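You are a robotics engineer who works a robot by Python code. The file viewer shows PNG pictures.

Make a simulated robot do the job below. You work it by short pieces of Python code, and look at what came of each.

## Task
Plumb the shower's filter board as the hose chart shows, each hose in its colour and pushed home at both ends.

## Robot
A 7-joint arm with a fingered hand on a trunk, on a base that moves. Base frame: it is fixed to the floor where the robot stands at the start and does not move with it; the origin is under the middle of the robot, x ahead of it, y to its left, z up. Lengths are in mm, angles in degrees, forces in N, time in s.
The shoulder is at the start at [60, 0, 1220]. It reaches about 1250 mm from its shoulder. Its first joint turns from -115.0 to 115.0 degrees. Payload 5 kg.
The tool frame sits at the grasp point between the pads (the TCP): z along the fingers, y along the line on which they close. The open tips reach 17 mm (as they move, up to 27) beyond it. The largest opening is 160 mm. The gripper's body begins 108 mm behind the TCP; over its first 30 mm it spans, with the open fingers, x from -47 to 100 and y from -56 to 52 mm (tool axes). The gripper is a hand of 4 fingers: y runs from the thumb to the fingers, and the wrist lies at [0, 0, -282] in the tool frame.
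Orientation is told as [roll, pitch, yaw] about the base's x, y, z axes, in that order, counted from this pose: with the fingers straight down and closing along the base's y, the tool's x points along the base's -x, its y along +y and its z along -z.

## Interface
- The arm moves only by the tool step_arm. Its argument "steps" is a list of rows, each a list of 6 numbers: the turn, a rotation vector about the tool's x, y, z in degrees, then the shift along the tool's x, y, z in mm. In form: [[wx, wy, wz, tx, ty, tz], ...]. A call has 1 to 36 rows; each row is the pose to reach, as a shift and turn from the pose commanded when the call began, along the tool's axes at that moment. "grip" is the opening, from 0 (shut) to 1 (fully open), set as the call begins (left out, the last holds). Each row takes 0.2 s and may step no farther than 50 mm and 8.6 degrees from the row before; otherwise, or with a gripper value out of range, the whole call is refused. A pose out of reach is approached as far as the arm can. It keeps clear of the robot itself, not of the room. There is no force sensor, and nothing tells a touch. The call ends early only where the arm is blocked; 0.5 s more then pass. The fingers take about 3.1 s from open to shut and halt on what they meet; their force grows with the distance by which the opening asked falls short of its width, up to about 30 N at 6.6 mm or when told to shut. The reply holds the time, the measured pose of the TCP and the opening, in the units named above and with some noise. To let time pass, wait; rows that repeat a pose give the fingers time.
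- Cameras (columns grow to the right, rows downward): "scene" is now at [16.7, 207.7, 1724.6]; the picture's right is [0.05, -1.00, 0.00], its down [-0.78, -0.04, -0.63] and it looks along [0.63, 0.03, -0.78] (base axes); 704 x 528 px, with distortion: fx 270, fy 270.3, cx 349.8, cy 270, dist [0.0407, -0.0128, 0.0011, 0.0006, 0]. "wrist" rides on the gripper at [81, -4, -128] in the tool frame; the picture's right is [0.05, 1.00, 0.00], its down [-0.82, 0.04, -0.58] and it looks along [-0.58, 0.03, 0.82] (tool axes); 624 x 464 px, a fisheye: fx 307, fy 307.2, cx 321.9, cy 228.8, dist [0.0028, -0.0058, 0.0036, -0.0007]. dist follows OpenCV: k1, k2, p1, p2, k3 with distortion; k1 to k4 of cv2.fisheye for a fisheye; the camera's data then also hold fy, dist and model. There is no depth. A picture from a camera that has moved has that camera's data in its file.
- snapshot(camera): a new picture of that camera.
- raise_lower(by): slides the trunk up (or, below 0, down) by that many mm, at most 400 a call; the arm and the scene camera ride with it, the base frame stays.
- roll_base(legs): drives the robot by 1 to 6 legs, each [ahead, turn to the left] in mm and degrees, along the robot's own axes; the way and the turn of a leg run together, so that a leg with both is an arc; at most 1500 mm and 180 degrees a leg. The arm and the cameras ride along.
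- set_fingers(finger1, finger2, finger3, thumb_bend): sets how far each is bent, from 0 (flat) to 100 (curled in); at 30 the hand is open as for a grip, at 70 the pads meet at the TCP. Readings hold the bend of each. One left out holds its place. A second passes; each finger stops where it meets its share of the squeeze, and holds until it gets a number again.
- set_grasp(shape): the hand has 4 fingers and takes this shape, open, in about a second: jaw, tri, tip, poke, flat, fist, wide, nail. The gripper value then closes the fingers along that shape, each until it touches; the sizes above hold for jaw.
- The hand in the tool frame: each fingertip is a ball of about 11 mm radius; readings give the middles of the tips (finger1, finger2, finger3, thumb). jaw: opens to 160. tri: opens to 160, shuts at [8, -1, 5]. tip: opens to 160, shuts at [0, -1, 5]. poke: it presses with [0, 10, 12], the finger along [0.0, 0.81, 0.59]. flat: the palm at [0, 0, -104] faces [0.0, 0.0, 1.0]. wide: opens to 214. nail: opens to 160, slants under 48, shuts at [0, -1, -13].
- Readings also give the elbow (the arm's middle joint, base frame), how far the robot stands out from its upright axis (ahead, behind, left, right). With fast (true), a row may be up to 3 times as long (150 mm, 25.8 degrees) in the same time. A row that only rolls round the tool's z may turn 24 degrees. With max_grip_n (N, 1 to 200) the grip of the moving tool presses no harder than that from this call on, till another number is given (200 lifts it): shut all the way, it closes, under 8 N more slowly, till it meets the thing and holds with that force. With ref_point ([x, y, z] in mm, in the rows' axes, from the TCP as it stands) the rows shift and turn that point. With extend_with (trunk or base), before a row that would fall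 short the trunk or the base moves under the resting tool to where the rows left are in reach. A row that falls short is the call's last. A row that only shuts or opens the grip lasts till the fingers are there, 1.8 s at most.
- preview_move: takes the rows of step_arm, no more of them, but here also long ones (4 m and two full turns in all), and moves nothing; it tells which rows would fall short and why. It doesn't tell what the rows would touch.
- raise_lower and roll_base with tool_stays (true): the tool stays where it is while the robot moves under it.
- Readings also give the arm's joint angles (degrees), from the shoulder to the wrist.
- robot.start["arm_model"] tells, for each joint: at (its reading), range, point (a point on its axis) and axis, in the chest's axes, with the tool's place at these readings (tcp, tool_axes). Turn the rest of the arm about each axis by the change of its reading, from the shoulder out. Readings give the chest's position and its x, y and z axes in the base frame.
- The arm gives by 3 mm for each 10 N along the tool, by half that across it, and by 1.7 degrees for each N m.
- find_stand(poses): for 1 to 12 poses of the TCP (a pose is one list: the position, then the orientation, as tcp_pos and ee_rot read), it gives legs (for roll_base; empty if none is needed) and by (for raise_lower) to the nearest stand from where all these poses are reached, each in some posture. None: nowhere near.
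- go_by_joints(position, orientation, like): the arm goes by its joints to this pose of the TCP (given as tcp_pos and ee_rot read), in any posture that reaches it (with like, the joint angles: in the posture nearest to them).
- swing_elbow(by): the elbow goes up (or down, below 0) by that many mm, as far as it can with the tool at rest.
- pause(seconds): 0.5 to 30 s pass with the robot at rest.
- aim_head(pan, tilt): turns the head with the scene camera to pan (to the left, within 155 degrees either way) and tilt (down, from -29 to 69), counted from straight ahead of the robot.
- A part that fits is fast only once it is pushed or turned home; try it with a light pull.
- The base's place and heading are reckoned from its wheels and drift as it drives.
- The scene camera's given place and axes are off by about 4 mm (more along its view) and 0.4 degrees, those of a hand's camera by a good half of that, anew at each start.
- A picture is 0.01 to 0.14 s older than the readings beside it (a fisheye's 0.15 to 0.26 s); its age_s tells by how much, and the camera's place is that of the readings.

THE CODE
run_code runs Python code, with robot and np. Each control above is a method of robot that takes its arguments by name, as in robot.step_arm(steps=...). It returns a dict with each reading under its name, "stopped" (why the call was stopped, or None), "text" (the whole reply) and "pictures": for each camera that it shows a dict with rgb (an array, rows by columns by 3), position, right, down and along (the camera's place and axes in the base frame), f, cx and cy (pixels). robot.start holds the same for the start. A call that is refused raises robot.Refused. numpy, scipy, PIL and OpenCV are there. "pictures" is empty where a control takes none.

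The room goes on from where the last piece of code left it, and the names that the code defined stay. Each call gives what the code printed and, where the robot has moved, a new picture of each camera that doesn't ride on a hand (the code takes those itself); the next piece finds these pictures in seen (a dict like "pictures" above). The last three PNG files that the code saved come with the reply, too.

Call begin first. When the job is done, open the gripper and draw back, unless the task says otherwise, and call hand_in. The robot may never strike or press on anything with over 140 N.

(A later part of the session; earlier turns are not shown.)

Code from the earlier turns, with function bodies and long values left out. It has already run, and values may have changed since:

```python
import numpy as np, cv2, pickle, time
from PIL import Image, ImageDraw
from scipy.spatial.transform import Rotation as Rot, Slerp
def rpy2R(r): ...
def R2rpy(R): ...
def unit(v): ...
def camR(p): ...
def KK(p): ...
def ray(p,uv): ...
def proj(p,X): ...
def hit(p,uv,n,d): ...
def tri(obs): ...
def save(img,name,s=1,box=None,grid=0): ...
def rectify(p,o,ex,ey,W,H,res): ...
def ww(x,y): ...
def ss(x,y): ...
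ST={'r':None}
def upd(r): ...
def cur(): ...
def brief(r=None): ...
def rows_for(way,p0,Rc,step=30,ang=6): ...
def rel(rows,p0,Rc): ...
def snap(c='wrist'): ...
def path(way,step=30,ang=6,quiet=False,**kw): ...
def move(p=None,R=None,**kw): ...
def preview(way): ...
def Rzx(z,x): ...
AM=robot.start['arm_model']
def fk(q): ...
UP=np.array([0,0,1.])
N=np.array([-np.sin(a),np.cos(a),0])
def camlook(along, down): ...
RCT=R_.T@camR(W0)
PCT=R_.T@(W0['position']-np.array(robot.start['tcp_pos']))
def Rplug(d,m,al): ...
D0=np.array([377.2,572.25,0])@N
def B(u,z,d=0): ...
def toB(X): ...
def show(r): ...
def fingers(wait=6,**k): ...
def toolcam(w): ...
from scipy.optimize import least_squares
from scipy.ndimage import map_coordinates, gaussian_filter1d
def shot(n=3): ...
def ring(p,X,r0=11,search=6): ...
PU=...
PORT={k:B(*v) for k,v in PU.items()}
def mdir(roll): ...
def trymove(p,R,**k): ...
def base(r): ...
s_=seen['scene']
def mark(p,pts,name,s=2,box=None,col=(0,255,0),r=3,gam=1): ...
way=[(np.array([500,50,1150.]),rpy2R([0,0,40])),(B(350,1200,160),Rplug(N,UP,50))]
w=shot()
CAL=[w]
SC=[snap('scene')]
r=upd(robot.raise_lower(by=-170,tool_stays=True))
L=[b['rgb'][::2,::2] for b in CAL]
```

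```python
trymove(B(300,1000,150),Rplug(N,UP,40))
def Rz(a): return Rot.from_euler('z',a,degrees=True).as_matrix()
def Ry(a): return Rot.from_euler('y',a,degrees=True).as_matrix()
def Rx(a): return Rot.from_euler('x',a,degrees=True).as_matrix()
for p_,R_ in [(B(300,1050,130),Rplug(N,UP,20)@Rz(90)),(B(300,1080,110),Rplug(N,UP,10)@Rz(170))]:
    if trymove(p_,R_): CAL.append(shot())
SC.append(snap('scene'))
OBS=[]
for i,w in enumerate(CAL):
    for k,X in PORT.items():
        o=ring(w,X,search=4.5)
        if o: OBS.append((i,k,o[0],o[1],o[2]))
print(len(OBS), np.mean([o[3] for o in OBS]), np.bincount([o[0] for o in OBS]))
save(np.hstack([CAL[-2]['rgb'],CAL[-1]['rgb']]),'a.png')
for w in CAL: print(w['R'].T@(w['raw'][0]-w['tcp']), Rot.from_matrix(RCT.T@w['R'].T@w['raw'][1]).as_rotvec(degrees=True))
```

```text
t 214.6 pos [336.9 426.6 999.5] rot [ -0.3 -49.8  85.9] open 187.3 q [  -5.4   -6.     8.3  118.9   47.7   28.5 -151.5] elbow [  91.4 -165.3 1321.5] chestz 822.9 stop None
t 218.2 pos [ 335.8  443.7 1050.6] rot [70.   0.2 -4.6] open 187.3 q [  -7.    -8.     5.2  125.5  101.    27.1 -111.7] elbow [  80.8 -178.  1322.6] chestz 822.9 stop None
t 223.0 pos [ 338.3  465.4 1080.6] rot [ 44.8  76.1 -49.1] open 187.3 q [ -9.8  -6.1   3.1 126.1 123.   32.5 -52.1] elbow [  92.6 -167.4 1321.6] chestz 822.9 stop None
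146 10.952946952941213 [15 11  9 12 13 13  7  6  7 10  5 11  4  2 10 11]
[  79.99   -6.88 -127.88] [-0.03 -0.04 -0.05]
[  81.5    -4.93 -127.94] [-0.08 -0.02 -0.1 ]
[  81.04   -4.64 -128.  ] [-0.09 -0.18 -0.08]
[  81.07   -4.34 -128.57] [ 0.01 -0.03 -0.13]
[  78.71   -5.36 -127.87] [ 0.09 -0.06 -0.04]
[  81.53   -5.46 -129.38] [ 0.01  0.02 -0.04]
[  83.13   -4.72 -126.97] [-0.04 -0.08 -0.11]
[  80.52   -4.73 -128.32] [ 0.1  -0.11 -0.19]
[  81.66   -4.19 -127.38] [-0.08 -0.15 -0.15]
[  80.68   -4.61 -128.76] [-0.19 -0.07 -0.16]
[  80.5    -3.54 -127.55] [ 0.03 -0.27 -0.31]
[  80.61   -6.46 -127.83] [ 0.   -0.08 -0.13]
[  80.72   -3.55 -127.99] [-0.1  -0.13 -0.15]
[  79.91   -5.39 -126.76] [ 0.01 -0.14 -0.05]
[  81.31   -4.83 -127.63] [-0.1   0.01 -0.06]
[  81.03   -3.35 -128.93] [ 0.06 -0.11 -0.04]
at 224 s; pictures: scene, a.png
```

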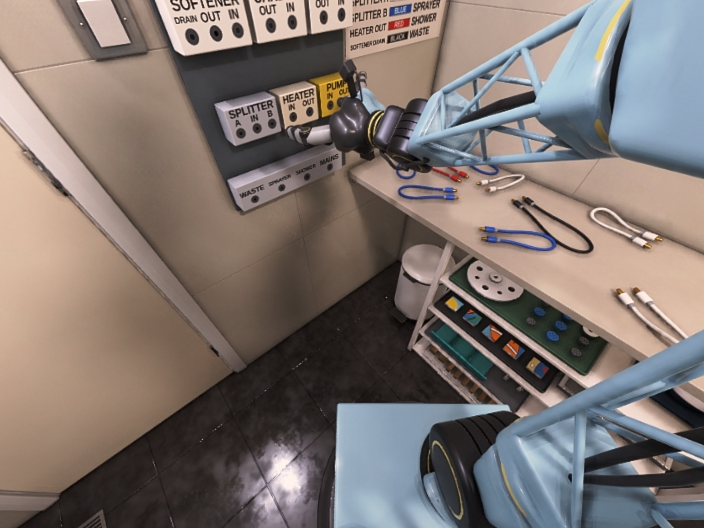

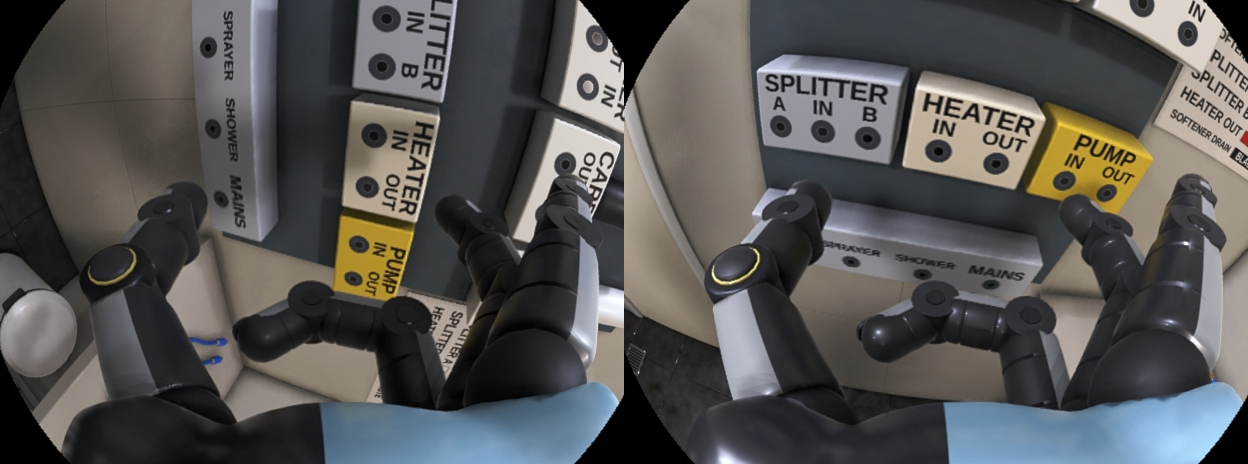

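```python
a=[];b=[];c=[]
for i in range(10):
    upd(robot.pause(seconds=.5)); a.append(np.r_[ST['r']['tcp_pos'],ST['r']['ee_rot'],ST['r']['joint angles']]); w=snap(); b.append(w['position']); o=ring(w,PORT['HEAT_IN']); c.append(o[0])
print(np.array(a)); print(np.std(a,0)); print(np.array(b),np.std(b,0)); print(np.array(c))
```

```text
[[ 338.2  465.6 1080.5   44.5   76.   -49.4   -9.8   -6.1    3.1  126.   123.    32.5  -52.1]
 [ 338.2  465.6 1080.5   44.5   76.   -49.4   -9.8   -6.1    3.1  126.   123.    32.5  -52.1]
 [ 338.2  465.6 1080.5   44.5   76.   -49.4   -9.8   -6.1    3.1  126.   123.    32.5  -52.1]
 [ 338.2  465.6 1080.5   44.5   76.   -49.4   -9.8   -6.1    3.1  126.   123.    32.5  -52.1]
 [ 338.2  465.6 1080.5   44.5   76.   -49.4   -9.8   -6.1    3.1  126.   123.    32.5  -52.1]
 [ 338.2  465.6 1080.5   44.5   76.   -49.4   -9.8   -6.1    3.1  126.   123.    32.5  -52.1]
 [ 338.2  465.6 1080.5   44.5   76.   -49.4   -9.8   -6.1    3.1  126.   123.    32.5  -52.1]
 [ 338.2  465.6 1080.5   44.5   76.   -49.4   -9.8   -6.1    3.1  126.   123.    32.5  -52.1]
 [ 338.2  465.6 1080.5   44.5   76.   -49.4   -9.8   -6.1    3.1  126.   123.    32.5  -52.1]
 [ 338.2  465.6 1080.5   44.5   76.   -49.4   -9.8   -6.1    3.1  126.   123.    32.5  -52.1]]
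[0. 0. 0. 0. 0. 0. 0. 0. 0. 0. 0. 0. 0.]
[[ 311.5  354.1 1180.8]
 [ 311.5  354.2 1180.8]
 [ 311.6  354.2 1180.8]
 [ 311.5  354.2 1180.8]
 [ 311.5  354.1 1180.8]
 [ 311.5  354.2 1180.8]
 [ 311.5  354.2 1180.8]
 [ 311.5  354.2 1180.8]
 [ 311.5  354.2 1180.8]
 [ 311.5  354.2 1180.8]] [0.03 0.04 0.  ]
[[313.98 150.79]
 [314.01 150.8 ]
 [313.98 150.77]
 [314.   150.78]
 [313.99 150.79]
 [314.01 150.8 ]
 [313.99 150.78]
 [313.99 150.79]
 [314.01 150.8 ]
 [313.99 150.79]]
at 230 s; pictures: scene
```

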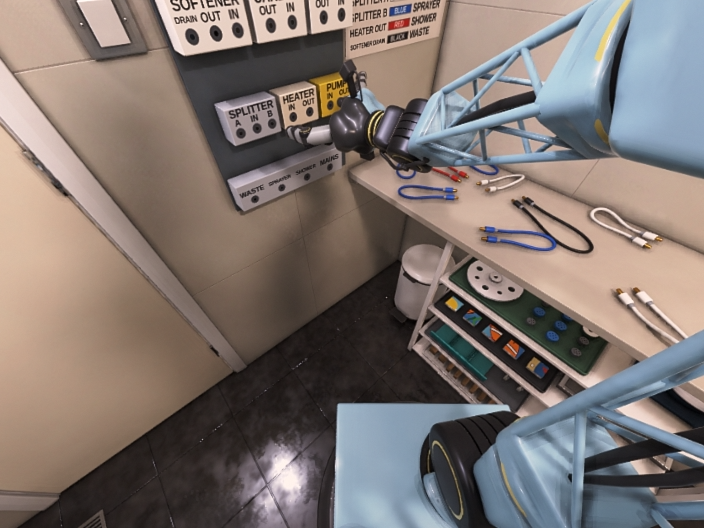

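```python
names=list(PORT)
def withpose(p,pos,Rc):
    c=dict(p); c['position']=pos; c['right'],c['down'],c['along']=Rc.T; return c
def ba(mode):
    def cams(x):
        dR=Rot.from_rotvec(x[3:6],degrees=True).as_matrix(); out=[]
        for w in CAL:
            if mode=='raw': pos,Rc=w['raw']
            else: pos,Rc=w['tcp']+w['R']@PCT, w['R']@RCT
            out.append(withpose(w,pos+Rc@x[:3],Rc@dR))
        return out
    def res(x):
        cs=cams(x); X=x[6:].reshape(-1,3); r=[]
        for i,c in enumerate(cs):
            o=[o for o in OBS if o[0]==i]
            r.append((proj(c,X[[names.index(a[1]) for a in o]])-np.array([a[2] for a in o])).ravel())
        return np.concatenate(r)
    x0=np.r_[np.zeros(6),np.array([PORT[k] for k in names]).ravel()]
    s=least_squares(res,x0,loss='soft_l1',f_scale=.5)
    J=s.jac; sd=np.sqrt(np.diag(np.linalg.inv(J.T@J)))*np.std(s.fun)
    print(mode,'rms',np.sqrt(np.mean(s.fun**2)),'x',s.x[:6],'sd',sd[:6]); return s
s1=ba('raw'); s2=ba('tcp')
for k,X in zip(names,s1.x[6:].reshape(-1,3)): print(k,toB(X))
```

```text
raw rms 0.40663392254515507 x [-0.7  -0.6   1.01 -0.14  0.09  0.3 ] sd [0.18 0.21 0.22 0.04 0.03 0.02]
tcp rms 0.505935182638527 x [-0.25  0.98  1.43 -0.03  0.01  0.04] sd [0.25 0.28 0.29 0.06 0.05 0.03]
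DRAIN [ 123.54 1219.95   -0.45]
SOFT_OUT [ 166.55 1219.8    -1.04]
SOFT_IN [ 208.81 1220.     -0.6 ]
CARB_OUT [ 278.43 1219.99   -2.11]
CARB_IN [ 328.9  1219.84   -2.27]
SED_OUT [ 409.24 1219.71    0.76]
SED_IN [ 458.87 1219.69    1.14]
SPL_A [ 155.58 1050.02   -0.18]
SPL_IN [ 196.59 1049.91   -0.31]
SPL_B [ 236.67 1049.92   -0.08]
HEAT_IN [ 296.53 1049.62   -0.28]
HEAT_OUT [ 346.79 1049.51   -0.25]
PUMP_IN [ 414.01 1049.6    -0.09]
PUMP_OUT [ 464.03 1049.65    0.08]
WASTE [138.44 879.79  -0.57]
SPRAYER [223.46 879.59  -0.66]
SHOWER [311.75 879.65  -0.42]
MAINS [398.93 879.32  -0.6 ]
at 230 s; pictures: none, as the robot has not moved
```

```python
rowi={k:[1220,1050,880].index(PU[k][1]) for k in names}
def ports_from(y):
    a=np.radians(y[0]); U_=np.array([np.cos(a),np.sin(a),0]); N_=np.array([-np.sin(a),np.cos(a),0])
    return np.array([N_*y[1]+U_*y[5+i]+UP*y[2+rowi[k]] for i,k in enumerate(names)]),U_,N_
def ba2(mode,sp=.7,sr=.1,px=.15):
    n=len(CAL)
    def cams(x):
        dR=Rot.from_rotvec(x[3:6],degrees=True).as_matrix(); out=[]; e=x[29:].reshape(n,6)
        for w,ei in zip(CAL,e):
            if mode=='raw': pos,Rc=w['raw']
            else: pos,Rc=w['tcp']+w['R']@PCT, w['R']@RCT
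            out.append(withpose(w,pos+Rc@x[:3]+ei[:3],Rot.from_rotvec(ei[3:],degrees=True).as_matrix()@Rc@dR))
        return out
    def res(x):
        cs=cams(x); X=ports_from(x[6:29])[0]; r=[]
        for i,c in enumerate(cs):
            o=[o for o in OBS if o[0]==i]
            r.append((proj(c,X[[names.index(a[1]) for a in o]])-np.array([a[2] for a in o])).ravel()/px)
        r.append((x[29:].reshape(n,6)/np.r_[[sp]*3,[sr]*3]).ravel())
        return np.concatenate(r)
    x0=np.r_[np.zeros(6),-4.6,D0,1220,1050,880,[PU[k][0]-3 for k in names],np.zeros(6*n)]
    s=least_squares(res,x0,loss='soft_l1',f_scale=2)
    J=s.jac; sd=np.sqrt(np.diag(np.linalg.inv(J.T@J)))
    m=2*len(OBS)
    print(mode,'px rms',np.sqrt(np.mean(s.fun[:m]**2))*px,'med',np.median(np.abs(s.fun[:m]))*px,'x',s.x[:11],'sd',sd[:11]); print(s.x[29:].reshape(n,6)); return s
s1=ba2('raw'); s2=ba2('tcp'); print(s1.x[11:29])
```

```text
raw px rms 0.038434720474639104 med 0.024176777419640416 x [  -0.67   -0.06    1.25   -0.01    0.09    0.21   -4.58  600.85 1219.94 1049.69  879.59] sd [0.3  0.32 0.94 0.04 0.04 0.03 0.05 0.94 0.46 0.45 0.57]
[[-0.51  0.22 -0.35  0.07  0.02  0.01]
 [ 0.75  0.57  0.47 -0.04 -0.    0.01]
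 [ 0.24 -0.1  -0.38 -0.04 -0.01  0.01]
 [-0.14  0.08  0.03 -0.   -0.06 -0.06]
 [-0.4  -0.26 -0.02  0.02 -0.01 -0.05]
 [-0.52 -0.13  0.34 -0.   -0.01 -0.01]
 [-0.74  0.34  0.72  0.03  0.03  0.02]
 [ 0.02  0.04 -0.05  0.03  0.09  0.04]
 [ 0.4  -0.28  0.52 -0.02  0.04 -0.02]
 [ 0.03 -0.22 -0.17 -0.05  0.05 -0.03]
 [ 0.21 -0.25 -0.18 -0.03  0.09 -0.01]
 [-0.59 -0.18 -0.71 -0.03 -0.01  0.05]
 [ 1.03 -0.2  -0.12 -0.03 -0.02 -0.03]
 [-0.01 -0.48 -0.05 -0.02 -0.06  0.01]
 [ 0.43  0.13  0.23 -0.07 -0.03  0.02]
 [-0.07  0.84 -0.23 -0.03 -0.08  0.02]]
tcp px rms 0.03757237596245694 med 0.023284891100175287 x [  -0.37    1.05    1.18   -0.02    0.02    0.09   -4.57  600.31 1219.82 1049.68  879.65] sd [0.3  0.3  0.91 0.04 0.04 0.03 0.05 0.91 0.44 0.43 0.56]
[[ 1.01  0.9   0.07  0.08  0.08 -0.02]
 [ 0.42  0.31  0.02  0.    0.03  0.06]
 [-0.05  0.04 -0.43 -0.01  0.01 -0.07]
 [-0.81 -0.35  0.24 -0.03 -0.06 -0.01]
 [ 0.65  1.34  0.09 -0.04  0.06  0.  ]
 [-0.35 -1.45 -0.17  0.02  0.07  0.07]
 [-0.08 -0.45 -0.5  -0.03  0.03 -0.02]
 [-0.33 -0.1   0.16 -0.01 -0.    0.04]
 [-0.33 -0.18 -0.24 -0.01 -0.   -0.05]
 [-0.4  -0.47  0.64  0.09  0.01 -0.01]
 [-0.35 -0.08 -0.18 -0.03 -0.07  0.02]
 [ 0.21  0.06  0.64 -0.03 -0.04  0.04]
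 [-0.17 -0.19  0.19  0.03 -0.06 -0.01]
 [ 0.5   0.57 -0.29 -0.02 -0.04 -0.03]
 [-0.04  0.23 -0.12 -0.01 -0.05 -0.01]
 [ 0.26 -0.12 -0.06  0.02 -0.01 -0.01]]
[123.76 166.75 208.88 278.93 328.98 409.15 459.22 155.9  196.95 236.96 296.85 347.07 414.08 464.24 138.86 223.96 311.97 399.12]
at 230 s; pictures: none, as the robot has not moved
```

```python
x=s2.x
Xp,U,N=ports_from(x[6:29]); PORT={k:Xp[i] for i,k in enumerate(names)}; D0=x[7]; O=N*D0
PC=PCT+RCT@x[:3]; RC=RCT@Rot.from_rotvec(x[3:6],degrees=True).as_matrix()
RAWP=s1.x[:3].copy(); RAWR=Rot.from_rotvec(s1.x[3:6],degrees=True).as_matrix()
print(PC,RC)
lib4=r'''
def shot(wait=0.6):
    upd(robot.pause(seconds=wait)); p,R=cur()
    w=snap(); pos,Rc=w['position'].copy(),camR(w)
    p1,R1=pos+Rc@RAWP,Rc@RAWR
    p2,R2=p+R@PC,R@RC
    Rm=Rot.from_matrix([R1,R2]).mean().as_matrix()
    w=withpose(w,.6*p1+.4*p2,Rm)
    w['read']=(p,R); w['R']=Rm@RC.T; w['tcp']=w['position']-w['R']@PC
    w['q']=ST['r']['joint angles']; w['tips']=np.array(ST['r']['fingertips'])
    return w
def toolcam(w): return withpose(w,PC.copy(),RC)
def locate(w,skip=(),search=3,verbose=True):
    """refine the camera pose of w from the port rings that it sees"""
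    ob=[]
    for k,X in PORT.items():
        if k in skip: continue
        v=unit(X-w['position'])
        if v@N<.35: continue
        o=ring(w,X,search=search)
        if o and abs(o[1]-10.95)<.25 and o[2]<.22: ob.append((k,o[0]))
    if not ob:
        if verbose: print('no ports seen')
        return w
    X=np.array([PORT[k] for k,_ in ob]); uv=np.array([u for _,u in ob]); R=camR(w)
    f=lambda e:withpose(w,w['position']+e[:3],Rot.from_rotvec(e[3:],degrees=True).as_matrix()@R)
    s=least_squares(lambda e:np.r_[(proj(f(e),X)-uv).ravel()/.12,e[:3]/.7,e[3:]/.07],np.zeros(6),loss='soft_l1',f_scale=2)
    c=f(s.x); c['R']=camR(c)@RC.T; c['tcp']=c['position']-c['R']@PC; c['nports']=len(ob)
    if verbose: print('ports',len(ob),'corr',s.x,'res',round(float(np.sqrt(np.mean(s.fun[:-6]**2))*.12),3))
    return c
'''
open('lib4.py','w').write(lib4); exec(lib4)
# head camera mount
so=[(c,k,ring(c,X,search=6)) for c in SC for k,X in PORT.items()]; so=[a for a in so if a[2]]
def scor(c,e): R=camR(c); return withpose(c,c['position']+R@e[:3],R@Rot.from_rotvec(e[3:],degrees=True).as_matrix())
s=least_squares(lambda e:np.r_[np.concatenate([proj(scor(c,e),PORT[k])-o[0] for c,k,o in so])/.3,e[:3]/5,e[3:]/.4],np.zeros(6),loss='soft_l1')
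SE=s.x; print(len(so),SE,np.std(s.fun)*.3)
def head(): return scor(snap('scene'),SE)
pickle.dump(dict(PORT=PORT,U=U,N=N,D0=D0,PC=PC,RC=RC,RAWP=RAWP,RAWR=RAWR,SE=SE),open('cal.pkl','wb'))
path([(B(300,1080,180),Rplug(N,UP,20)@Rz(90)),(B(350,1080,220),Rplug(N,UP,50))])
r=upd(robot.raise_lower(by=130,tool_stays=True)); brief()
d4=unit([-.55,.83,0])
trymove(np.array([581,66,900.])-d4*10,Rplug(d4,UP,52))
w1=shot(); save(w1['rgb'],'a.png',2,grid=50)
```

```text
[  80.44   -5.11 -127.13] [[ 0.05 -0.82 -0.58]
 [ 1.    0.04  0.03]
 [-0.   -0.58  0.82]]
48 [ 0.16 -3.23 -0.23 -0.24 -0.15  0.13] 0.05483375617149177
!! short None 77.1 115.2
clock: 231.8
tcp_pos: [337.0, 420.3, 1081.7]
ee_rot: [71.3, 27.8, -11.9]
opening: 187.3
shape: fingers
bend: [0.0, 40.0, 100.0, 42.0]
fingertips: [[29.6, 125.6, -15.2], [0.1, 70.1, 6.1], [-29.8, -25.0, -52.4], [-0.4, -73.0, 4.3]]
joint angles: [-8.9, -11.0, 0.3, 126.4, 100.0, 31.7, -82.9]
elbow: [66.4, -202.5, 1321.5]
out of reach, approached as far as the arm can: row 10 (row 10: the arm would me
t 231.8 pos [ 337.   420.3 1081.7] rot [ 71.3  27.8 -11.9] open 187.3 q [ -8.9 -11.    0.3 126.4 100.   31.7 -82.9] elbow [  66.4 -202.5 1321.5] chestz 822.4 stop None
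t 234.3 pos [ 336.1  419.1 1079.6] rot [ 71.3  27.8 -12.1] open 187.3 q [  -8.4   -2.4    0.9  136.8  125.2   39.1 -113.2] elbow [ 112.  -140.5 1451.2] chestz 949.8 stop None
skip [580.07 900.   496.1 ] would fall short: row 3, 4 (row 3: the arm would meet the robot's body; short by 87.0 mm and 27.0 degrees; another posture of the arm reaches the last pose; with extend_with the robot looks for a plac
at 235 s; pictures: scene, a.png
```

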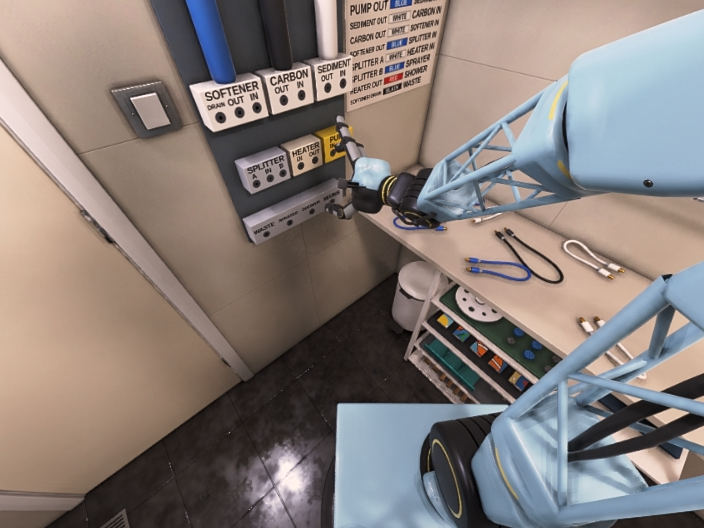

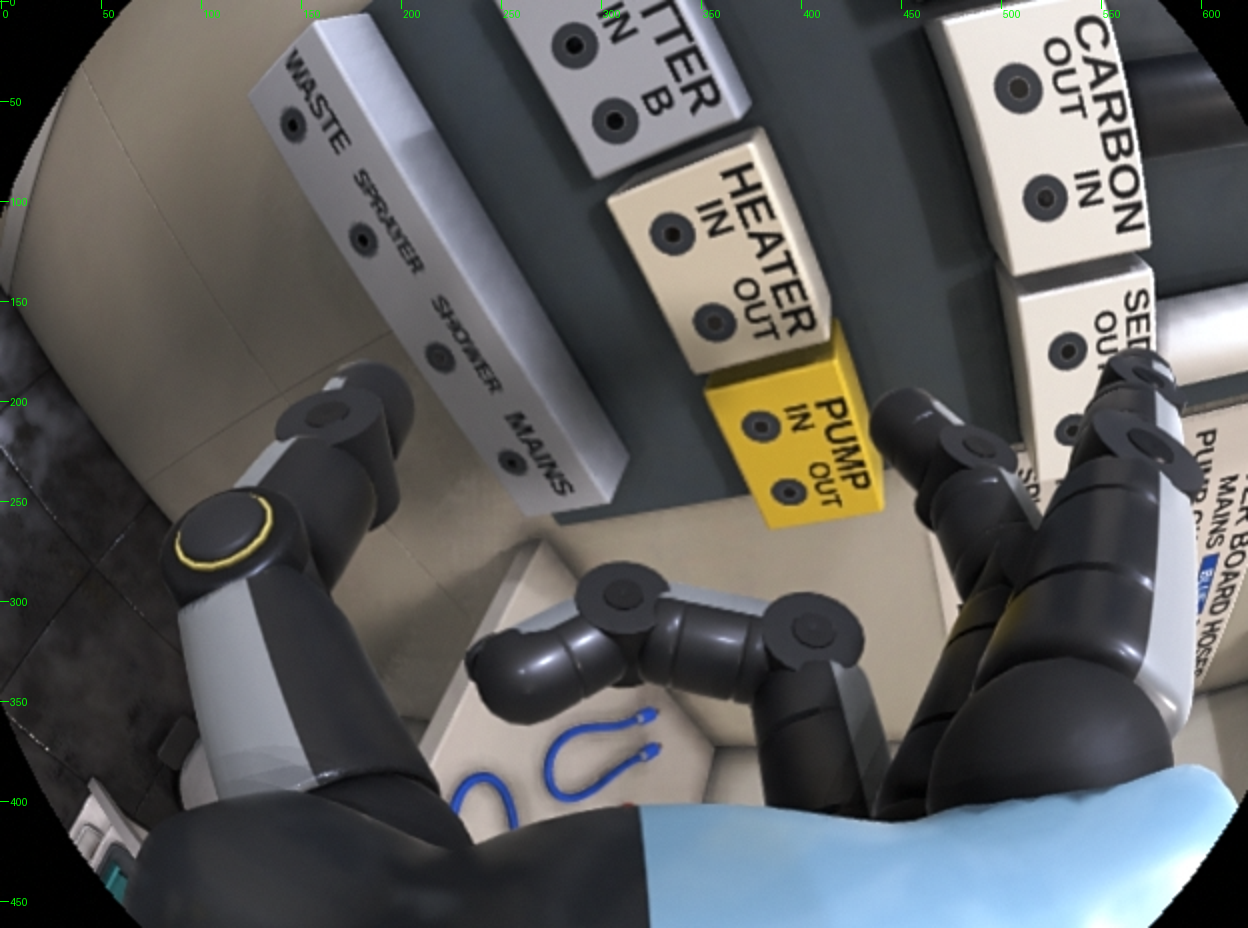

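```python
lib5=r'''
class Short(Exception): pass
def go(way,step=30,ang=6,quiet=False,check=True,**kw):
    if check:
        t=preview(way)
        if not t.startswith('every'): raise Short('preview: '+t.split('\n')[0])
    if not path(way,step,ang,quiet,**kw): raise Short('fell short')
def mv(p=None,R=None,**kw):
    p0,Rc=cur(); go([(p0 if p is None else np.array(p,float),Rc if R is None else R)],**kw)
RNG=np.array(AM['range'])
def chest(dz=0):
    r=ST['r']; return np.array(r['chest position'])+UP*dz, np.array(r['chest axes']).T
def ik(p,R,q0,cz=None,w=0.):
    c,A=chest()
    if cz is not None: c[2]=cz
    pl,Rl=A.T@(np.array(p)-c),A.T@R
    def f(q):
        a,b,_,_=fk(q); return np.r_[a-pl,Rot.from_matrix(b.T@Rl).as_rotvec()*300,(q-q0)*w]
    s=least_squares(f,np.clip(q0,RNG[:,0]+1,RNG[:,1]-1),bounds=(RNG[:,0],RNG[:,1]))
    return s.x,np.linalg.norm(s.fun[:6])
def postures(p,R,cz=None):
    out=[]
    c,A=chest(); wr=A.T@(np.array(p)-282*R[:,2]-c); az=-np.degrees(np.arctan2(wr[1],wr[0]-60))
    for q3 in (-30,0,30):
        for q5,q6 in ((0,45),(0,-45),(90,45),(-90,45)):
            for q7 in (-90,90):
                q,e=ik(p,R,np.array([az+q3*.7,20,q3,100,q5,q6,q7.__float__()]),cz,.01)
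                if e<1 and not any(np.abs(q-o).max()<15 for o in out): out.append(q)
    return out
def gj(p,R,like):
    r=upd(robot.go_by_joints(position=[float(a) for a in p],orientation=[float(a) for a in R2rpy(R)],like=[float(a) for a in like])); brief()
    if r['stopped'] or np.linalg.norm(cur()[0]-p)>8: raise Short('gj')
def trunk(z,stay=True):
    while True:
        dz=z-ST['r']['chest position'][2]
        if abs(dz)<8: break
        r=upd(robot.raise_lower(by=float(np.clip(dz,-400,400)),tool_stays=stay))
        if r['stopped'] or abs(z-r['chest position'][2])>abs(dz)-5: print(r['text'][-300:]); raise Short('trunk')
        if abs(dz)<=400: break
    brief()
'''
open('lib5.py','w').write(lib5); exec(lib5)
pp=np.array([581,66,900.])-d4*10; Rg=Rplug(d4,UP,52)
for cz in (950,1100):
    print(cz); print(np.array(postures(pp,Rg,cz)))
print(np.array(postures(B(400,1080,200),Rplug(N,UP,50))))
```

```text
950
[[  93.69   55.3    84.51  111.64  -19.1    62.88 -172.  ]
 [  19.19   22.24  -22.75  111.64   42.14   75.39  128.42]
 [  -3.83   30.35  -53.33  111.6  -127.83  -85.57  -61.1 ]
 [  39.12   20.84    1.44  111.64   35.4    70.4   134.9 ]
 [  17.18   22.59  -25.25  111.6  -137.14  -76.01  -52.25]
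 [  58.66   22.57   25.23  111.64   27.89   66.24  142.17]
 [  37.68   20.85   -0.29  111.6  -144.11  -70.73  -45.55]
 [  93.51   71.33   96.68  111.63  -36.18   70.93 -155.42]
 [  74.84   27.53   46.32  111.64   18.42   62.67  151.38]]
1100
[[  89.4    65.17   73.77  115.33  -30.8    52.74 -172.  ]
 [  24.94   34.39  -16.    115.33   48.21   63.37  116.98]
 [   1.19   43.77  -47.25  115.29 -117.49  -78.91  -74.28]
 [  12.29   37.73  -32.07  115.33   55.42   70.24  111.1 ]
 [  41.2    33.43    4.02  115.33   38.64   56.65  125.15]
 [  13.99   37.12  -29.88  115.29 -125.58  -69.2   -68.09]
 [  62.06   37.17   30.12  115.33   22.35   49.77  139.66]
 [  28.76   33.88  -11.27  115.29 -133.95  -61.65  -61.2 ]
 [  75.04   44.02   47.78  115.33    5.73   46.93  154.79]]
[[ -29.85   -1.24  -26.88  115.9    38.23   38.08 -152.38]
 [ -28.72   -1.22  -25.78  115.87 -141.73  -38.12   27.59]
 [  -3.94   -1.1    -1.36  115.9    39.13   38.45 -153.12]
 [  -3.09   -1.09   -0.53  115.87 -140.85  -38.47   26.87]
 [  21.33   -1.21   23.53  115.91   39.97   38.8  -153.81]
 [  62.16   62.8   116.97  115.9   109.97  -62.75  115.97]
 [  22.3    -1.21   24.48  115.87 -140.01  -38.83   26.18]]
at 235 s; pictures: none, as the robot has not moved
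```

```python
d1=unit([.57,-.82,0]); c1=np.array([706,275,808.])
Rg=Rplug(d1,UP,52)
print(np.array(postures(c1+UP*200,Rg,1050)))
pa=np.array([520,280,1150.]); Ra=rpy2R([0,0,20])
qs=postures(pa,Ra); print(np.array(qs))
gj(pa,Ra,[10,10,10,110,0,55,-90])
trunk(1080)
mv(c1+UP*150,Rplug(d1,UP,75))
V=[shot()]
mv(c1+UP*50,Rplug(d1,UP,85)); V.append(shot())
mv(c1+UP*45-d1*10,Rplug(d1,UP,52)); V.append(shot())
save(np.vstack([np.hstack([V[0]['rgb'],V[1]['rgb']]),np.hstack([V[2]['rgb'],V[2]['rgb']*0])]),'a.png')
```

```text
[[ -37.43   53.28  -60.96   80.27    7.03   67.27   -2.23]
 [ -17.3    40.19  -21.86   80.26  -24.97   70.6    20.08]
 [   9.55   40.05   20.94   80.25  130.42  -81.92 -144.73]
 [ -43.07   70.44  -86.57   80.27   35.13   74.26  -21.25]
 [  -3.83   38.51   -0.39   80.26  -37.88   75.49   28.43]
 [ -30.     45.86  -44.3    80.27   -8.4    67.39    8.65]
 [  21.17   44.78   41.14   80.25  119.02  -90.02 -139.12]
 [   7.84   39.66   18.12   80.26  -48.05   80.96   34.41]
 [  29.34   52.03   58.6    80.26  107.95  -99.38 -135.04]
 [  18.55   43.31   36.26   80.26  -58.14   87.83   39.59]]
[[ -25.29   13.49  -30.09   83.      6.73   85.32  -69.48]
 [  -9.7    12.2   -10.43   83.      2.19   85.01  -65.51]
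 [ -54.99   42.66  -97.15   82.96 -136.94 -100.01   79.73]
 [ -38.96   16.41  -48.82   83.     12.29   86.13  -74.33]
 [  12.75   12.49   17.28   83.     -3.7    85.08  -60.35]
 [ -44.97   18.89  -58.25   82.96 -164.    -86.96  102.47]
 [  42.53   18.88   58.29   82.97  164.    -86.96  130.39]
 [  27.41   14.2    36.11   83.     -8.34   85.51  -56.29]
 [  42.38   18.78   58.     83.    -15.88   86.91  -49.73]
 [  52.08   44.93   99.6    82.99  -45.34  101.73  -25.07]]
t 240.1 pos [ 520.   279.9 1150.3] rot [ 0.2  0.  20.1] open 187.3 q [ -0.3  12.    1.1  83.3   0.   84.7 -63.8] elbow [ 203.2  -57.1 1427.8] chestz 949.8 stop None
t 242.7 pos [ 519.9  280.4 1149.6] rot [ 0.2  0.1 20.3] open 187.3 q [  1.3  14.1   2.9  97.   -0.6  68.9 -63.3] elbow [ 216.3  -46.7 1555.1] chestz 1082.1 stop None
t 245.7 pos [706.2 270.9 958.4] rot [  0.1 -15.3 -55.7] open 187.3 q [ -7.1  39.  -16.7  85.6  -5.7  58.    7.8] elbow [ 322.4  107.4 1444.6] chestz 1082.0 stop None
t 247.6 pos [707.2 276.9 856.5] rot [ -0.1  -4.9 -55.4] open 187.3 q [ 1.  44.2 -9.9 88.   2.7 48.6  0.7] elbow [ 377.7   98.8 1410.3] chestz 1082.0 stop None
t 249.8 pos [699.4 281.8 855.2] rot [  0.4 -37.8 -55.1] open 187.3 q [-22.3  53.5 -28.6  84.7 -17.2  55.5  23.8] elbow [ 281.1  221.2 1350. ] chestz 1082.1 stop None
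at 250 s; pictures: scene, a.png
```

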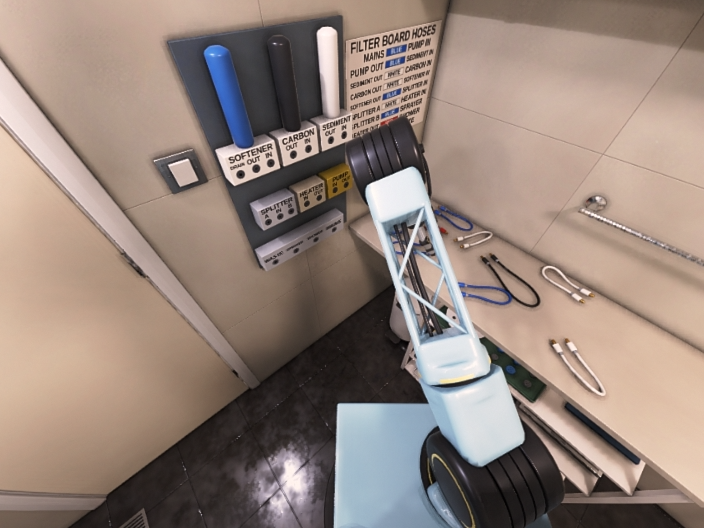

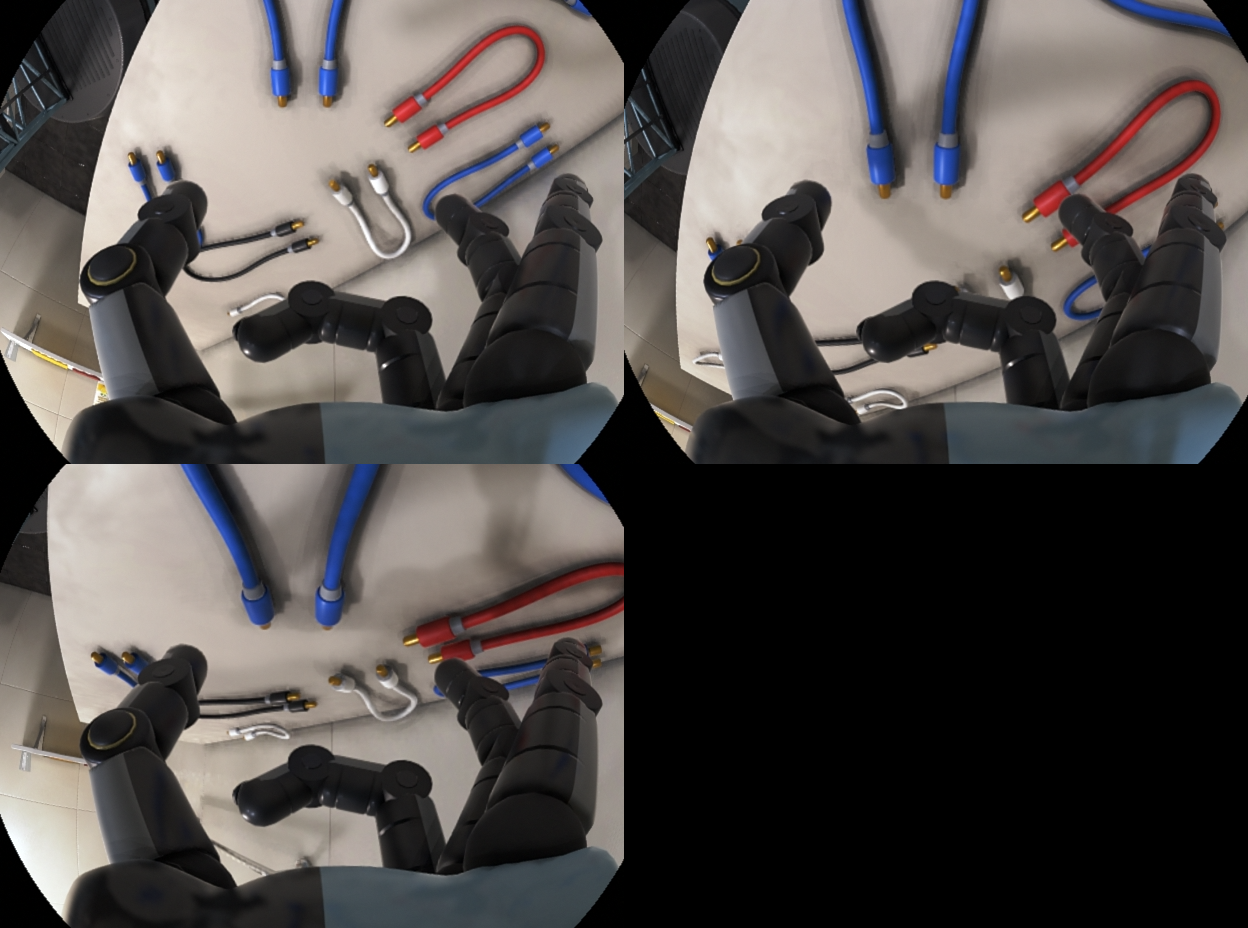

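```python
lib6=r'''
DIM=dict(rb=7.5,Lb=24.,rs=4.,Ls=12.,rc=5.,Lc=8.,rh=3.75)
def cyls(D): return [(D['rs'],0,D['Ls']),(D['rb'],-D['Lb'],0),(D['rc'],-D['Lb']-D['Lc'],-D['Lb']),(D['rh'],-D['Lb']-D['Lc']-6,-D['Lb']-D['Lc'])]
def basis(d):
    a=np.eye(3)[np.argmin(np.abs(d))]; e1=unit(np.cross(d,a)); return e1,np.cross(d,e1)
def blocked(C,X,F,d,cy,balls=(),eps=.25):
    # is the segment from X to the camera C cut by a cylinder (shrunk by eps) or a ball
    V=C-X; L=np.linalg.norm(V,axis=1); V=V/L[:,None]; out=np.zeros(len(X),bool)
    o=X-F; oa=o@d; va=V@d; op=o-oa[:,None]*d; vp=V-va[:,None]*d
    a=(vp*vp).sum(1)+1e-12; b=(op*vp).sum(1); va=np.where(np.abs(va)<1e-9,1e-9,va)
    for r,s0,s1 in cy:
        c=(op*op).sum(1)-(r-eps)**2; di=b*b-a*c; ok=di>0; sq=np.sqrt(np.maximum(di,0))
        t0=(-b-sq)/a; t1=(-b+sq)/a; u0=(s0+eps*.4-oa)/va; u1=(s1-eps*.4-oa)/va
        lo=np.maximum(np.maximum(t0,np.minimum(u0,u1)),0); hi=np.minimum(t1,np.maximum(u0,u1)); out|=ok&(hi>lo)
    for c,r in balls:
        w=c-X; t=np.maximum((w*V).sum(1),0); out|=np.linalg.norm(w-t[:,None]*V,axis=1)<r
    return out
def edge_spec(C,F,d,D,balls=(),stem=True,wall=None):
    """samples as (cyl index, end fraction, angle kind)"""
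    cy=cyls(D); sp=[]
    e=unit((C-F)-((C-F)@d)*d); 
    for i,(r,s0,s1) in enumerate(cy):
        if i==0 and not stem: continue
        n=max(2,int((s1-s0)/1.5))
        if i<3:
            for f in (np.arange(n)+.5)/n:
                if i==0 and f>.85: continue
                sp+= [(i,f,0,1),(i,f,0,-1)]
        m=int(r*4)
        for f in (0,1):
            if i==3 and f==0: continue
            s=s0+(s1-s0)*f; capvis=((C-F)@d-s)*(1 if f else -1)>0
            junction=(i==0 and f==0) or (i>=2 and f==1)
            rho=np.linalg.norm((C-F)-((C-F)@d)*d)
            for th in (np.arange(m)+.5)/m*2*np.pi:
                side=np.cos(th)*rho>r
                if (junction and side) or (not junction and side!=capvis): sp.append((i,f,1,th))
    sp=np.array(sp,float); X,T=edge_pts(sp,C,F,d,D)
    ok=~blocked(C,X,F,d,cy[:3]+[(D['rh'],cy[3][1]-10,cy[3][2])],balls)
    return sp[ok]
def edge_pts(sp,C,F,d,D):
    cy=np.array(cyls(D))[sp[:,0].astype(int)]; r=cy[:,0]; s=cy[:,1]+(cy[:,2]-cy[:,1])*sp[:,1]
    v=(C-F)-((C-F)@d)*d; rho=np.linalg.norm(v); e1=v/rho; e2=np.cross(d,e1)
    rim=sp[:,2]==1
    th=np.where(rim,sp[:,3],sp[:,3]*np.arccos(np.clip(r/rho,-1,1)))
    tip=(sp[:,0]==0)&(sp[:,1]==1)&rim; r=np.where(tip,r-D.get('ch',.8),r)
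    X=F+s[:,None]*d+r[:,None]*(np.cos(th)[:,None]*e1+np.sin(th)[:,None]*e2)
    T=np.where(rim[:,None],-np.sin(th)[:,None]*e1+np.cos(th)[:,None]*e2,d)
    return X,T
def feat(p,lum=.5):
    key='feat%g'%lum
    if key not in p:
        g=p['rgb'].astype(np.float32); L=g.mean(2); m=np.sqrt(cv2.GaussianBlur(L,(0,0),2)+25)/10
        p[key]=np.stack([lum*20*np.sqrt(L+10),(g[...,0]-g[...,2])/m,(g[...,0]-g[...,1])/m])
    return p[key]
def normals(p,X,T):
    u=proj(p,X); t=proj(p,X+T*.05)-u; t/=np.linalg.norm(t,axis=1)[:,None]+1e-12
    return u,np.c_[-t[:,1],t[:,0]]
def profile(p,u,n,tt,lum,h=.6):
    f=feat(p,lum); q=u[:,None,:]+n[:,None,:]*tt[None,:,None]; o=n[:,None,:]*h
    S=lambda q:np.stack([map_coordinates(c,[q[...,1],q[...,0]],order=1,mode='nearest') for c in f])
    return np.linalg.norm(S(q+o)-S(q-o),axis=0)
def measure(p,sp,F,d,D,k,lum):
    X,T=edge_pts(sp,p['position'],F,d,D); u,n=normals(p,X,T)
    tt=np.arange(-k-1,k+1.01,.2); g=profile(p,u,n,tt,lum)
    j=np.argmax(g*np.exp(-.5*(tt/k)**2),axis=1); t0=tt[j]
    for _ in range(3):
        w=g**3*np.exp(-.5*((tt[None]-t0[:,None])/.9)**2); t0=(w*tt).sum(1)/(w.sum(1)+1e-9)
    st=g[np.arange(len(j)),j]
    return u+n*t0[:,None],n,np.minimum(st/25,1)
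def score(p,F,d,D,balls=(),lum=.5,stem=True):
    sp=edge_spec(p['position'],F,d,D,balls,stem)
    if len(sp)<10: return 0
    X,T=edge_pts(sp,p['position'],F,d,D); u,n=normals(p,X,T)
    return np.sqrt(profile(p,u,n,np.array([0.]),lum,1.)).mean()
def fit(views,F,d,prior=None,ks=(3,2,1.5,1,1),lum=.5,free=(),D=None,stem=True,verbose=True):
    """views: list of (picture, balls). prior(F,d) -> residual vector"""
    D=dict(D or DIM); F=np.array(F,float); d=unit(d)
    for k in ks:
        M=[]
        for p,balls in views:
            sp=edge_spec(p['position'],F,d,D,balls,stem); M.append((p,sp)+measure(p,sp,F,d,D,k,lum))
        e1,e2=basis(d)
        def un(x):
            D2=dict(D)
            for a,b in zip(free,x[5:]): D2[a]=D[a]+b
            return F+x[:3],unit(d+np.radians(x[3])*e1+np.radians(x[4])*e2),D2
        def res(x):
            F2,d2,D2=un(x); r=[]
            for p,sp,m,n,w in M:
                r.append(((proj(p,edge_pts(sp,p['position'],F2,d2,D2)[0])-m)*n).sum(1)*w/.35)
            r.append(x/30)
            if prior: r.append(prior(F2,d2))
            return np.concatenate(r)
        ne=sum(len(m[1]) for m in M)
        def loss(z):
            rho=np.array([np.log1p(z),1/(1+z),-1/(1+z)**2]); rho[0,ne:]=z[ne:]; rho[1,ne:]=1; rho[2,ne:]=0; return rho
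        s=least_squares(res,np.zeros(5+len(free)),loss=loss,f_scale=max(1,k)); F,d,D=un(s.x)
    if verbose: print('fit F',F,'d',np.round(d,3).tolist(),'n',ne,'med px',round(float(np.median(np.abs(s.fun[:ne])))*.35,3),{a:round(D[a],2) for a in free})
    return F,d,D
def overlay(p,F,d,balls=(),D=None,half=40,s=6,gam=.7,stem=True,extra=()):
    D=D or DIM; c=proj(p,F-d*10); box=(int(c[0])-half,int(c[1])-half,int(c[0])+half,int(c[1])+half)
    sp=edge_spec(p['position'],F,d,D,balls,stem); X=edge_pts(sp,p['position'],F,d,D)[0]
    return mark(p,list(X)+list(extra),None,s,box,r=1,gam=gam)
'''
open('lib6.py','w').write(lib6); exec(lib6)
Fs=[];Ds=[]
for uvs in ([(329,95),(322,183),(328,160)],[(283,95),(259,183),(263,159)]):
    F0,e=tri(list(zip(V,uvs))); print(F0,e)
    F0=hit(V[1],uvs[1],UP,808)-d1*3
    F,d,D=fit([(v,()) for v in V],F0,d1,ks=(5,4,3,2))
    F,d,D=fit([(v,()) for v in V],F,d,ks=(2,1.5,1,1),free=['rb','Lb','rs','Ls','rc','Lc'])
    Fs.append((F,d,D))
save(np.vstack([np.hstack([overlay(v,F,d,D=D,s=5) for v in V]) for F,d,D in Fs]),'a.png')
```

```text
[712.59 269.03 814.08] [1.38 1.32 0.99]
fit F [711.7  268.82 807.98] d [0.578, -0.815, -0.034] n 280 med px 0.334 {}
fit F [711.65 269.02 807.89] d [0.584, -0.812, -0.016] n 502 med px 0.068 {'rb': np.float64(7.65), 'Lb': np.float64(22.61), 'rs': np.float64(3.3), 'Ls': np.float64(78.05), 'rc': np.float64(4.86), 'Lc': np.float64(9.77)}
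[680.92 245.74 814.37] [1.11 1.19 0.49]
fit F [679.12 245.02 808.41] d [0.598, -0.801, -0.024] n 284 med px 0.38 {}
fit F [679.02 245.24 808.28] d [0.606, -0.795, -0.001] n 394 med px 0.142 {'rb': np.float64(7.75), 'Lb': np.float64(22.43), 'rs': np.float64(3.38), 'Ls': np.float64(48.58), 'rc': np.float64(5.03), 'Lc': np.float64(9.63)}
at 250 s; pictures: a.png
```

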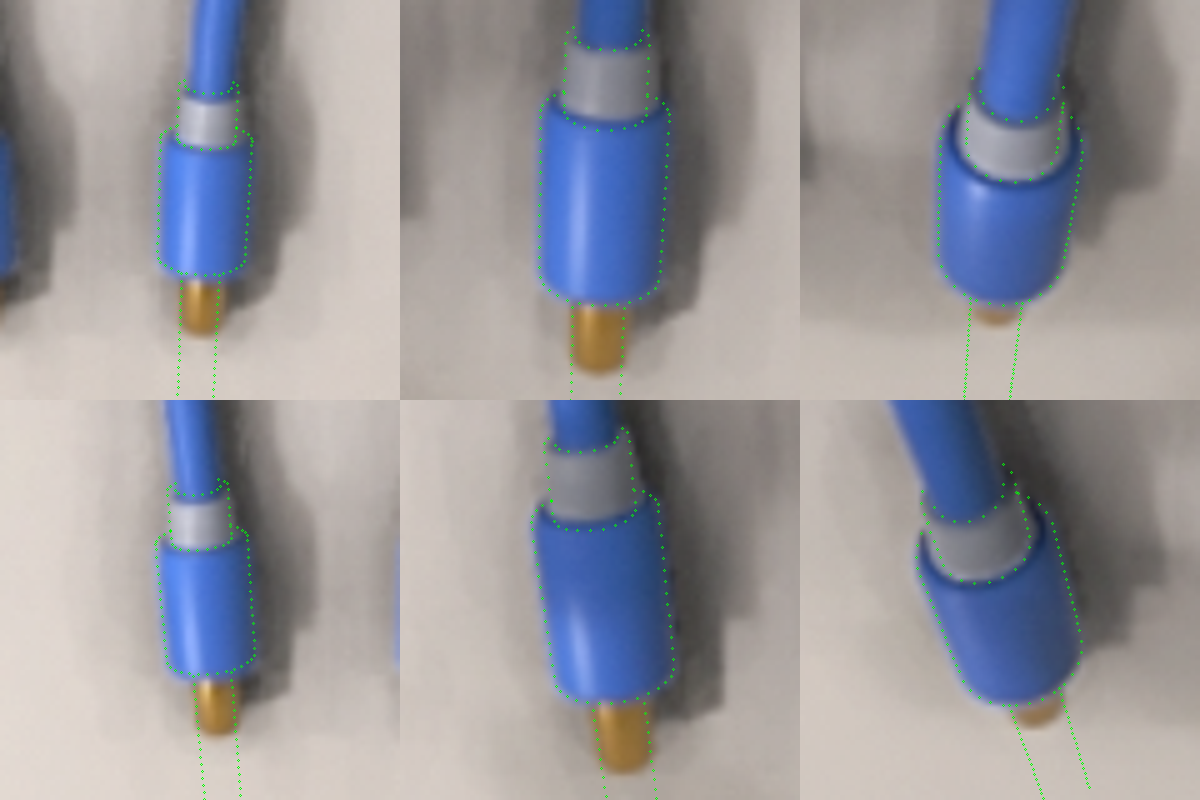

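```python
lib6=lib6.replace("cy[:3]+[(D['rh']","[(cy[0][0],0,cy[0][2]-1.6)]+cy[1:3]+[(D['rh']")
open('lib6.py','w').write(lib6); exec(lib6)
DIM.update(rb=7.7,Lb=22.6,rs=3.5,Ls=12,rc=5,Lc=9.7,rh=3.75,ch=1.0)
Fs2=[]
for F,d,_ in Fs:
    F,d,D=fit([(v,()) for v in V],F,d,ks=(3,2,1.5,1,1),free=['rb','Lb','rs','Ls','rc','Lc'])
    Fs2.append((F,d,D))
    for v in V: fit([(v,())],F,d,prior=lambda F2,d2:np.array([(F2[2]-808)/.1,d2[2]*1000]),ks=(2,1.5,1,1),free=['rb','Lb','rs','Ls','rc','Lc'])
save(np.vstack([np.hstack([overlay(v,F,d,D=D,s=5) for v in V]) for F,d,D in Fs2]),'a.png')
```

```text
fit F [711.63 269.06 807.97] d [0.584, -0.812, -0.013] n 302 med px 0.263 {'rb': np.float64(7.64), 'Lb': np.float64(22.56), 'rs': np.float64(3.49), 'Ls': np.float64(14.47), 'rc': np.float64(4.85), 'Lc': np.float64(9.75)}
fit F [712.59 268.23 808.  ] d [0.591, -0.807, 0.0] n 102 med px 0.132 {'rb': np.float64(7.47), 'Lb': np.float64(22.96), 'rs': np.float64(3.47), 'Ls': np.float64(13.53), 'rc': np.float64(4.01), 'Lc': np.float64(9.35)}
fit F [711.65 269.08 808.  ] d [0.582, -0.813, 0.0] n 102 med px 0.163 {'rb': np.float64(7.63), 'Lb': np.float64(23.59), 'rs': np.float64(3.48), 'Ls': np.float64(13.69), 'rc': np.float64(5.29), 'Lc': np.float64(8.58)}
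fit F [711.36 269.07 808.  ] d [0.578, -0.816, 0.0] n 90 med px 0.099 {'rb': np.float64(7.72), 'Lb': np.float64(22.77), 'rs': np.float64(6.08), 'Ls': np.float64(4.89), 'rc': np.float64(5.57), 'Lc': np.float64(8.8)}
fit F [679.02 245.24 808.31] d [0.606, -0.795, 0.002] n 304 med px 0.218 {'rb': np.float64(7.75), 'Lb': np.float64(22.43), 'rs': np.float64(3.48), 'Ls': np.float64(14.66), 'rc': np.float64(5.06), 'Lc': np.float64(9.58)}
fit F [679.95 244.21 808.  ] d [0.611, -0.792, 0.0] n 104 med px 0.141 {'rb': np.float64(7.63), 'Lb': np.float64(22.89), 'rs': np.float64(3.48), 'Ls': np.float64(13.8), 'rc': np.float64(4.15), 'Lc': np.float64(9.34)}
fit F [679.05 245.1  808.  ] d [0.604, -0.797, 0.0] n 106 med px 0.117 {'rb': np.float64(7.77), 'Lb': np.float64(23.53), 'rs': np.float64(3.49), 'Ls': np.float64(14.1), 'rc': np.float64(5.25), 'Lc': np.float64(8.6)}
fit F [678.96 244.87 808.  ] d [0.606, -0.795, 0.0] n 94 med px 0.126 {'rb': np.float64(7.77), 'Lb': np.float64(23.17), 'rs': np.float64(4.4), 'Ls': np.float64(7.39), 'rc': np.float64(5.62), 'Lc': np.float64(8.73)}
at 250 s; pictures: a.png
```

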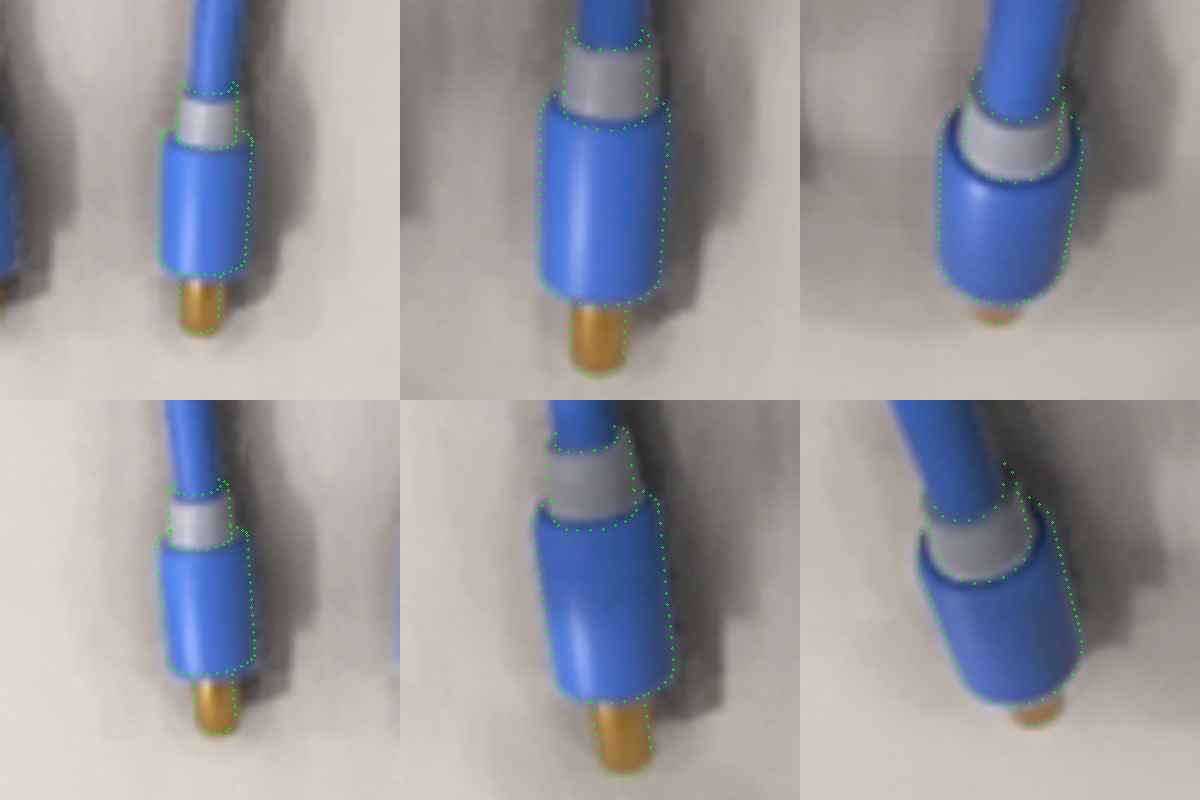

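```python
DIM.update(rb=7.7,Lb=23.2,rs=3.5,Ls=14,rc=5.3,Lc=8.7,rh=3.75,ch=.8)
G=np.array([0,-.4,5.])
def balls(w):
    t=w['tips']; R,p=w['R'],w['tcp']
    return [(p+R@t[1],11.2),(p+R@t[3],13.2)]
def Rpick(d,al=52,roll=4):
    d=unit(d*np.array([1,1,0])); left=np.cross(UP,d); a=np.radians(roll)
    return Rplug(d,np.cos(a)*UP-np.sin(a)*left,al)
F,d,_=Fs2[0]
Rg=Rpick(d); Gw=F-15.5*d; Gw[2]=811.5
fingers(finger2=62,thumb_bend=62); show(ST['r'])
mv(Gw-Rg@G+UP*14,Rg,step=15)
w=shot(); ontable=lambda F2,d2:np.array([(F2[2]-808)/.4,d2[2]*100])
F,d,_=fit([(w,balls(w))],F,d,prior=ontable)
print('pinch now',w['tcp']+w['R']@G,'want',F-15.5*d, 'tips world',w['tips']@w['R'].T+w['tcp'])
save(overlay(w,F,d,balls(w),half=70,s=6),'a.png'); save(w['rgb'],'b.png',1.5)
```

```text
fingers 143.6 [0.0, 62.0, 100.0, 62.0] [[29.6, 125.6, -15.2], [-0.5, 26.6, 5.0], [-29.8, -25.0, -52.4], [0.0, -29.5, 3.6]]
t 253.5 pos [700.8 284.  828.4] rot [  4.5 -38.2 -57.3] open 143.5 q [-23.9  55.1 -29.8  86.7 -17.9  50.5  27.7] elbow [ 274.3  232.  1335.1] chestz 1082.0 stop None
fit F [711.94 269.25 807.87] d [0.579, -0.815, -0.022] n 88 med px 0.133 {}
pinch now [702.58 282.27 825.37] want [702.96 281.87 808.21] tips world [[784.49 384.35 830.86]
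 [724.75 297.55 827.37]
 [672.35 275.55 887.25]
 [678.35 266.11 824.64]]
at 254 s; pictures: scene, a.png, b.png
```

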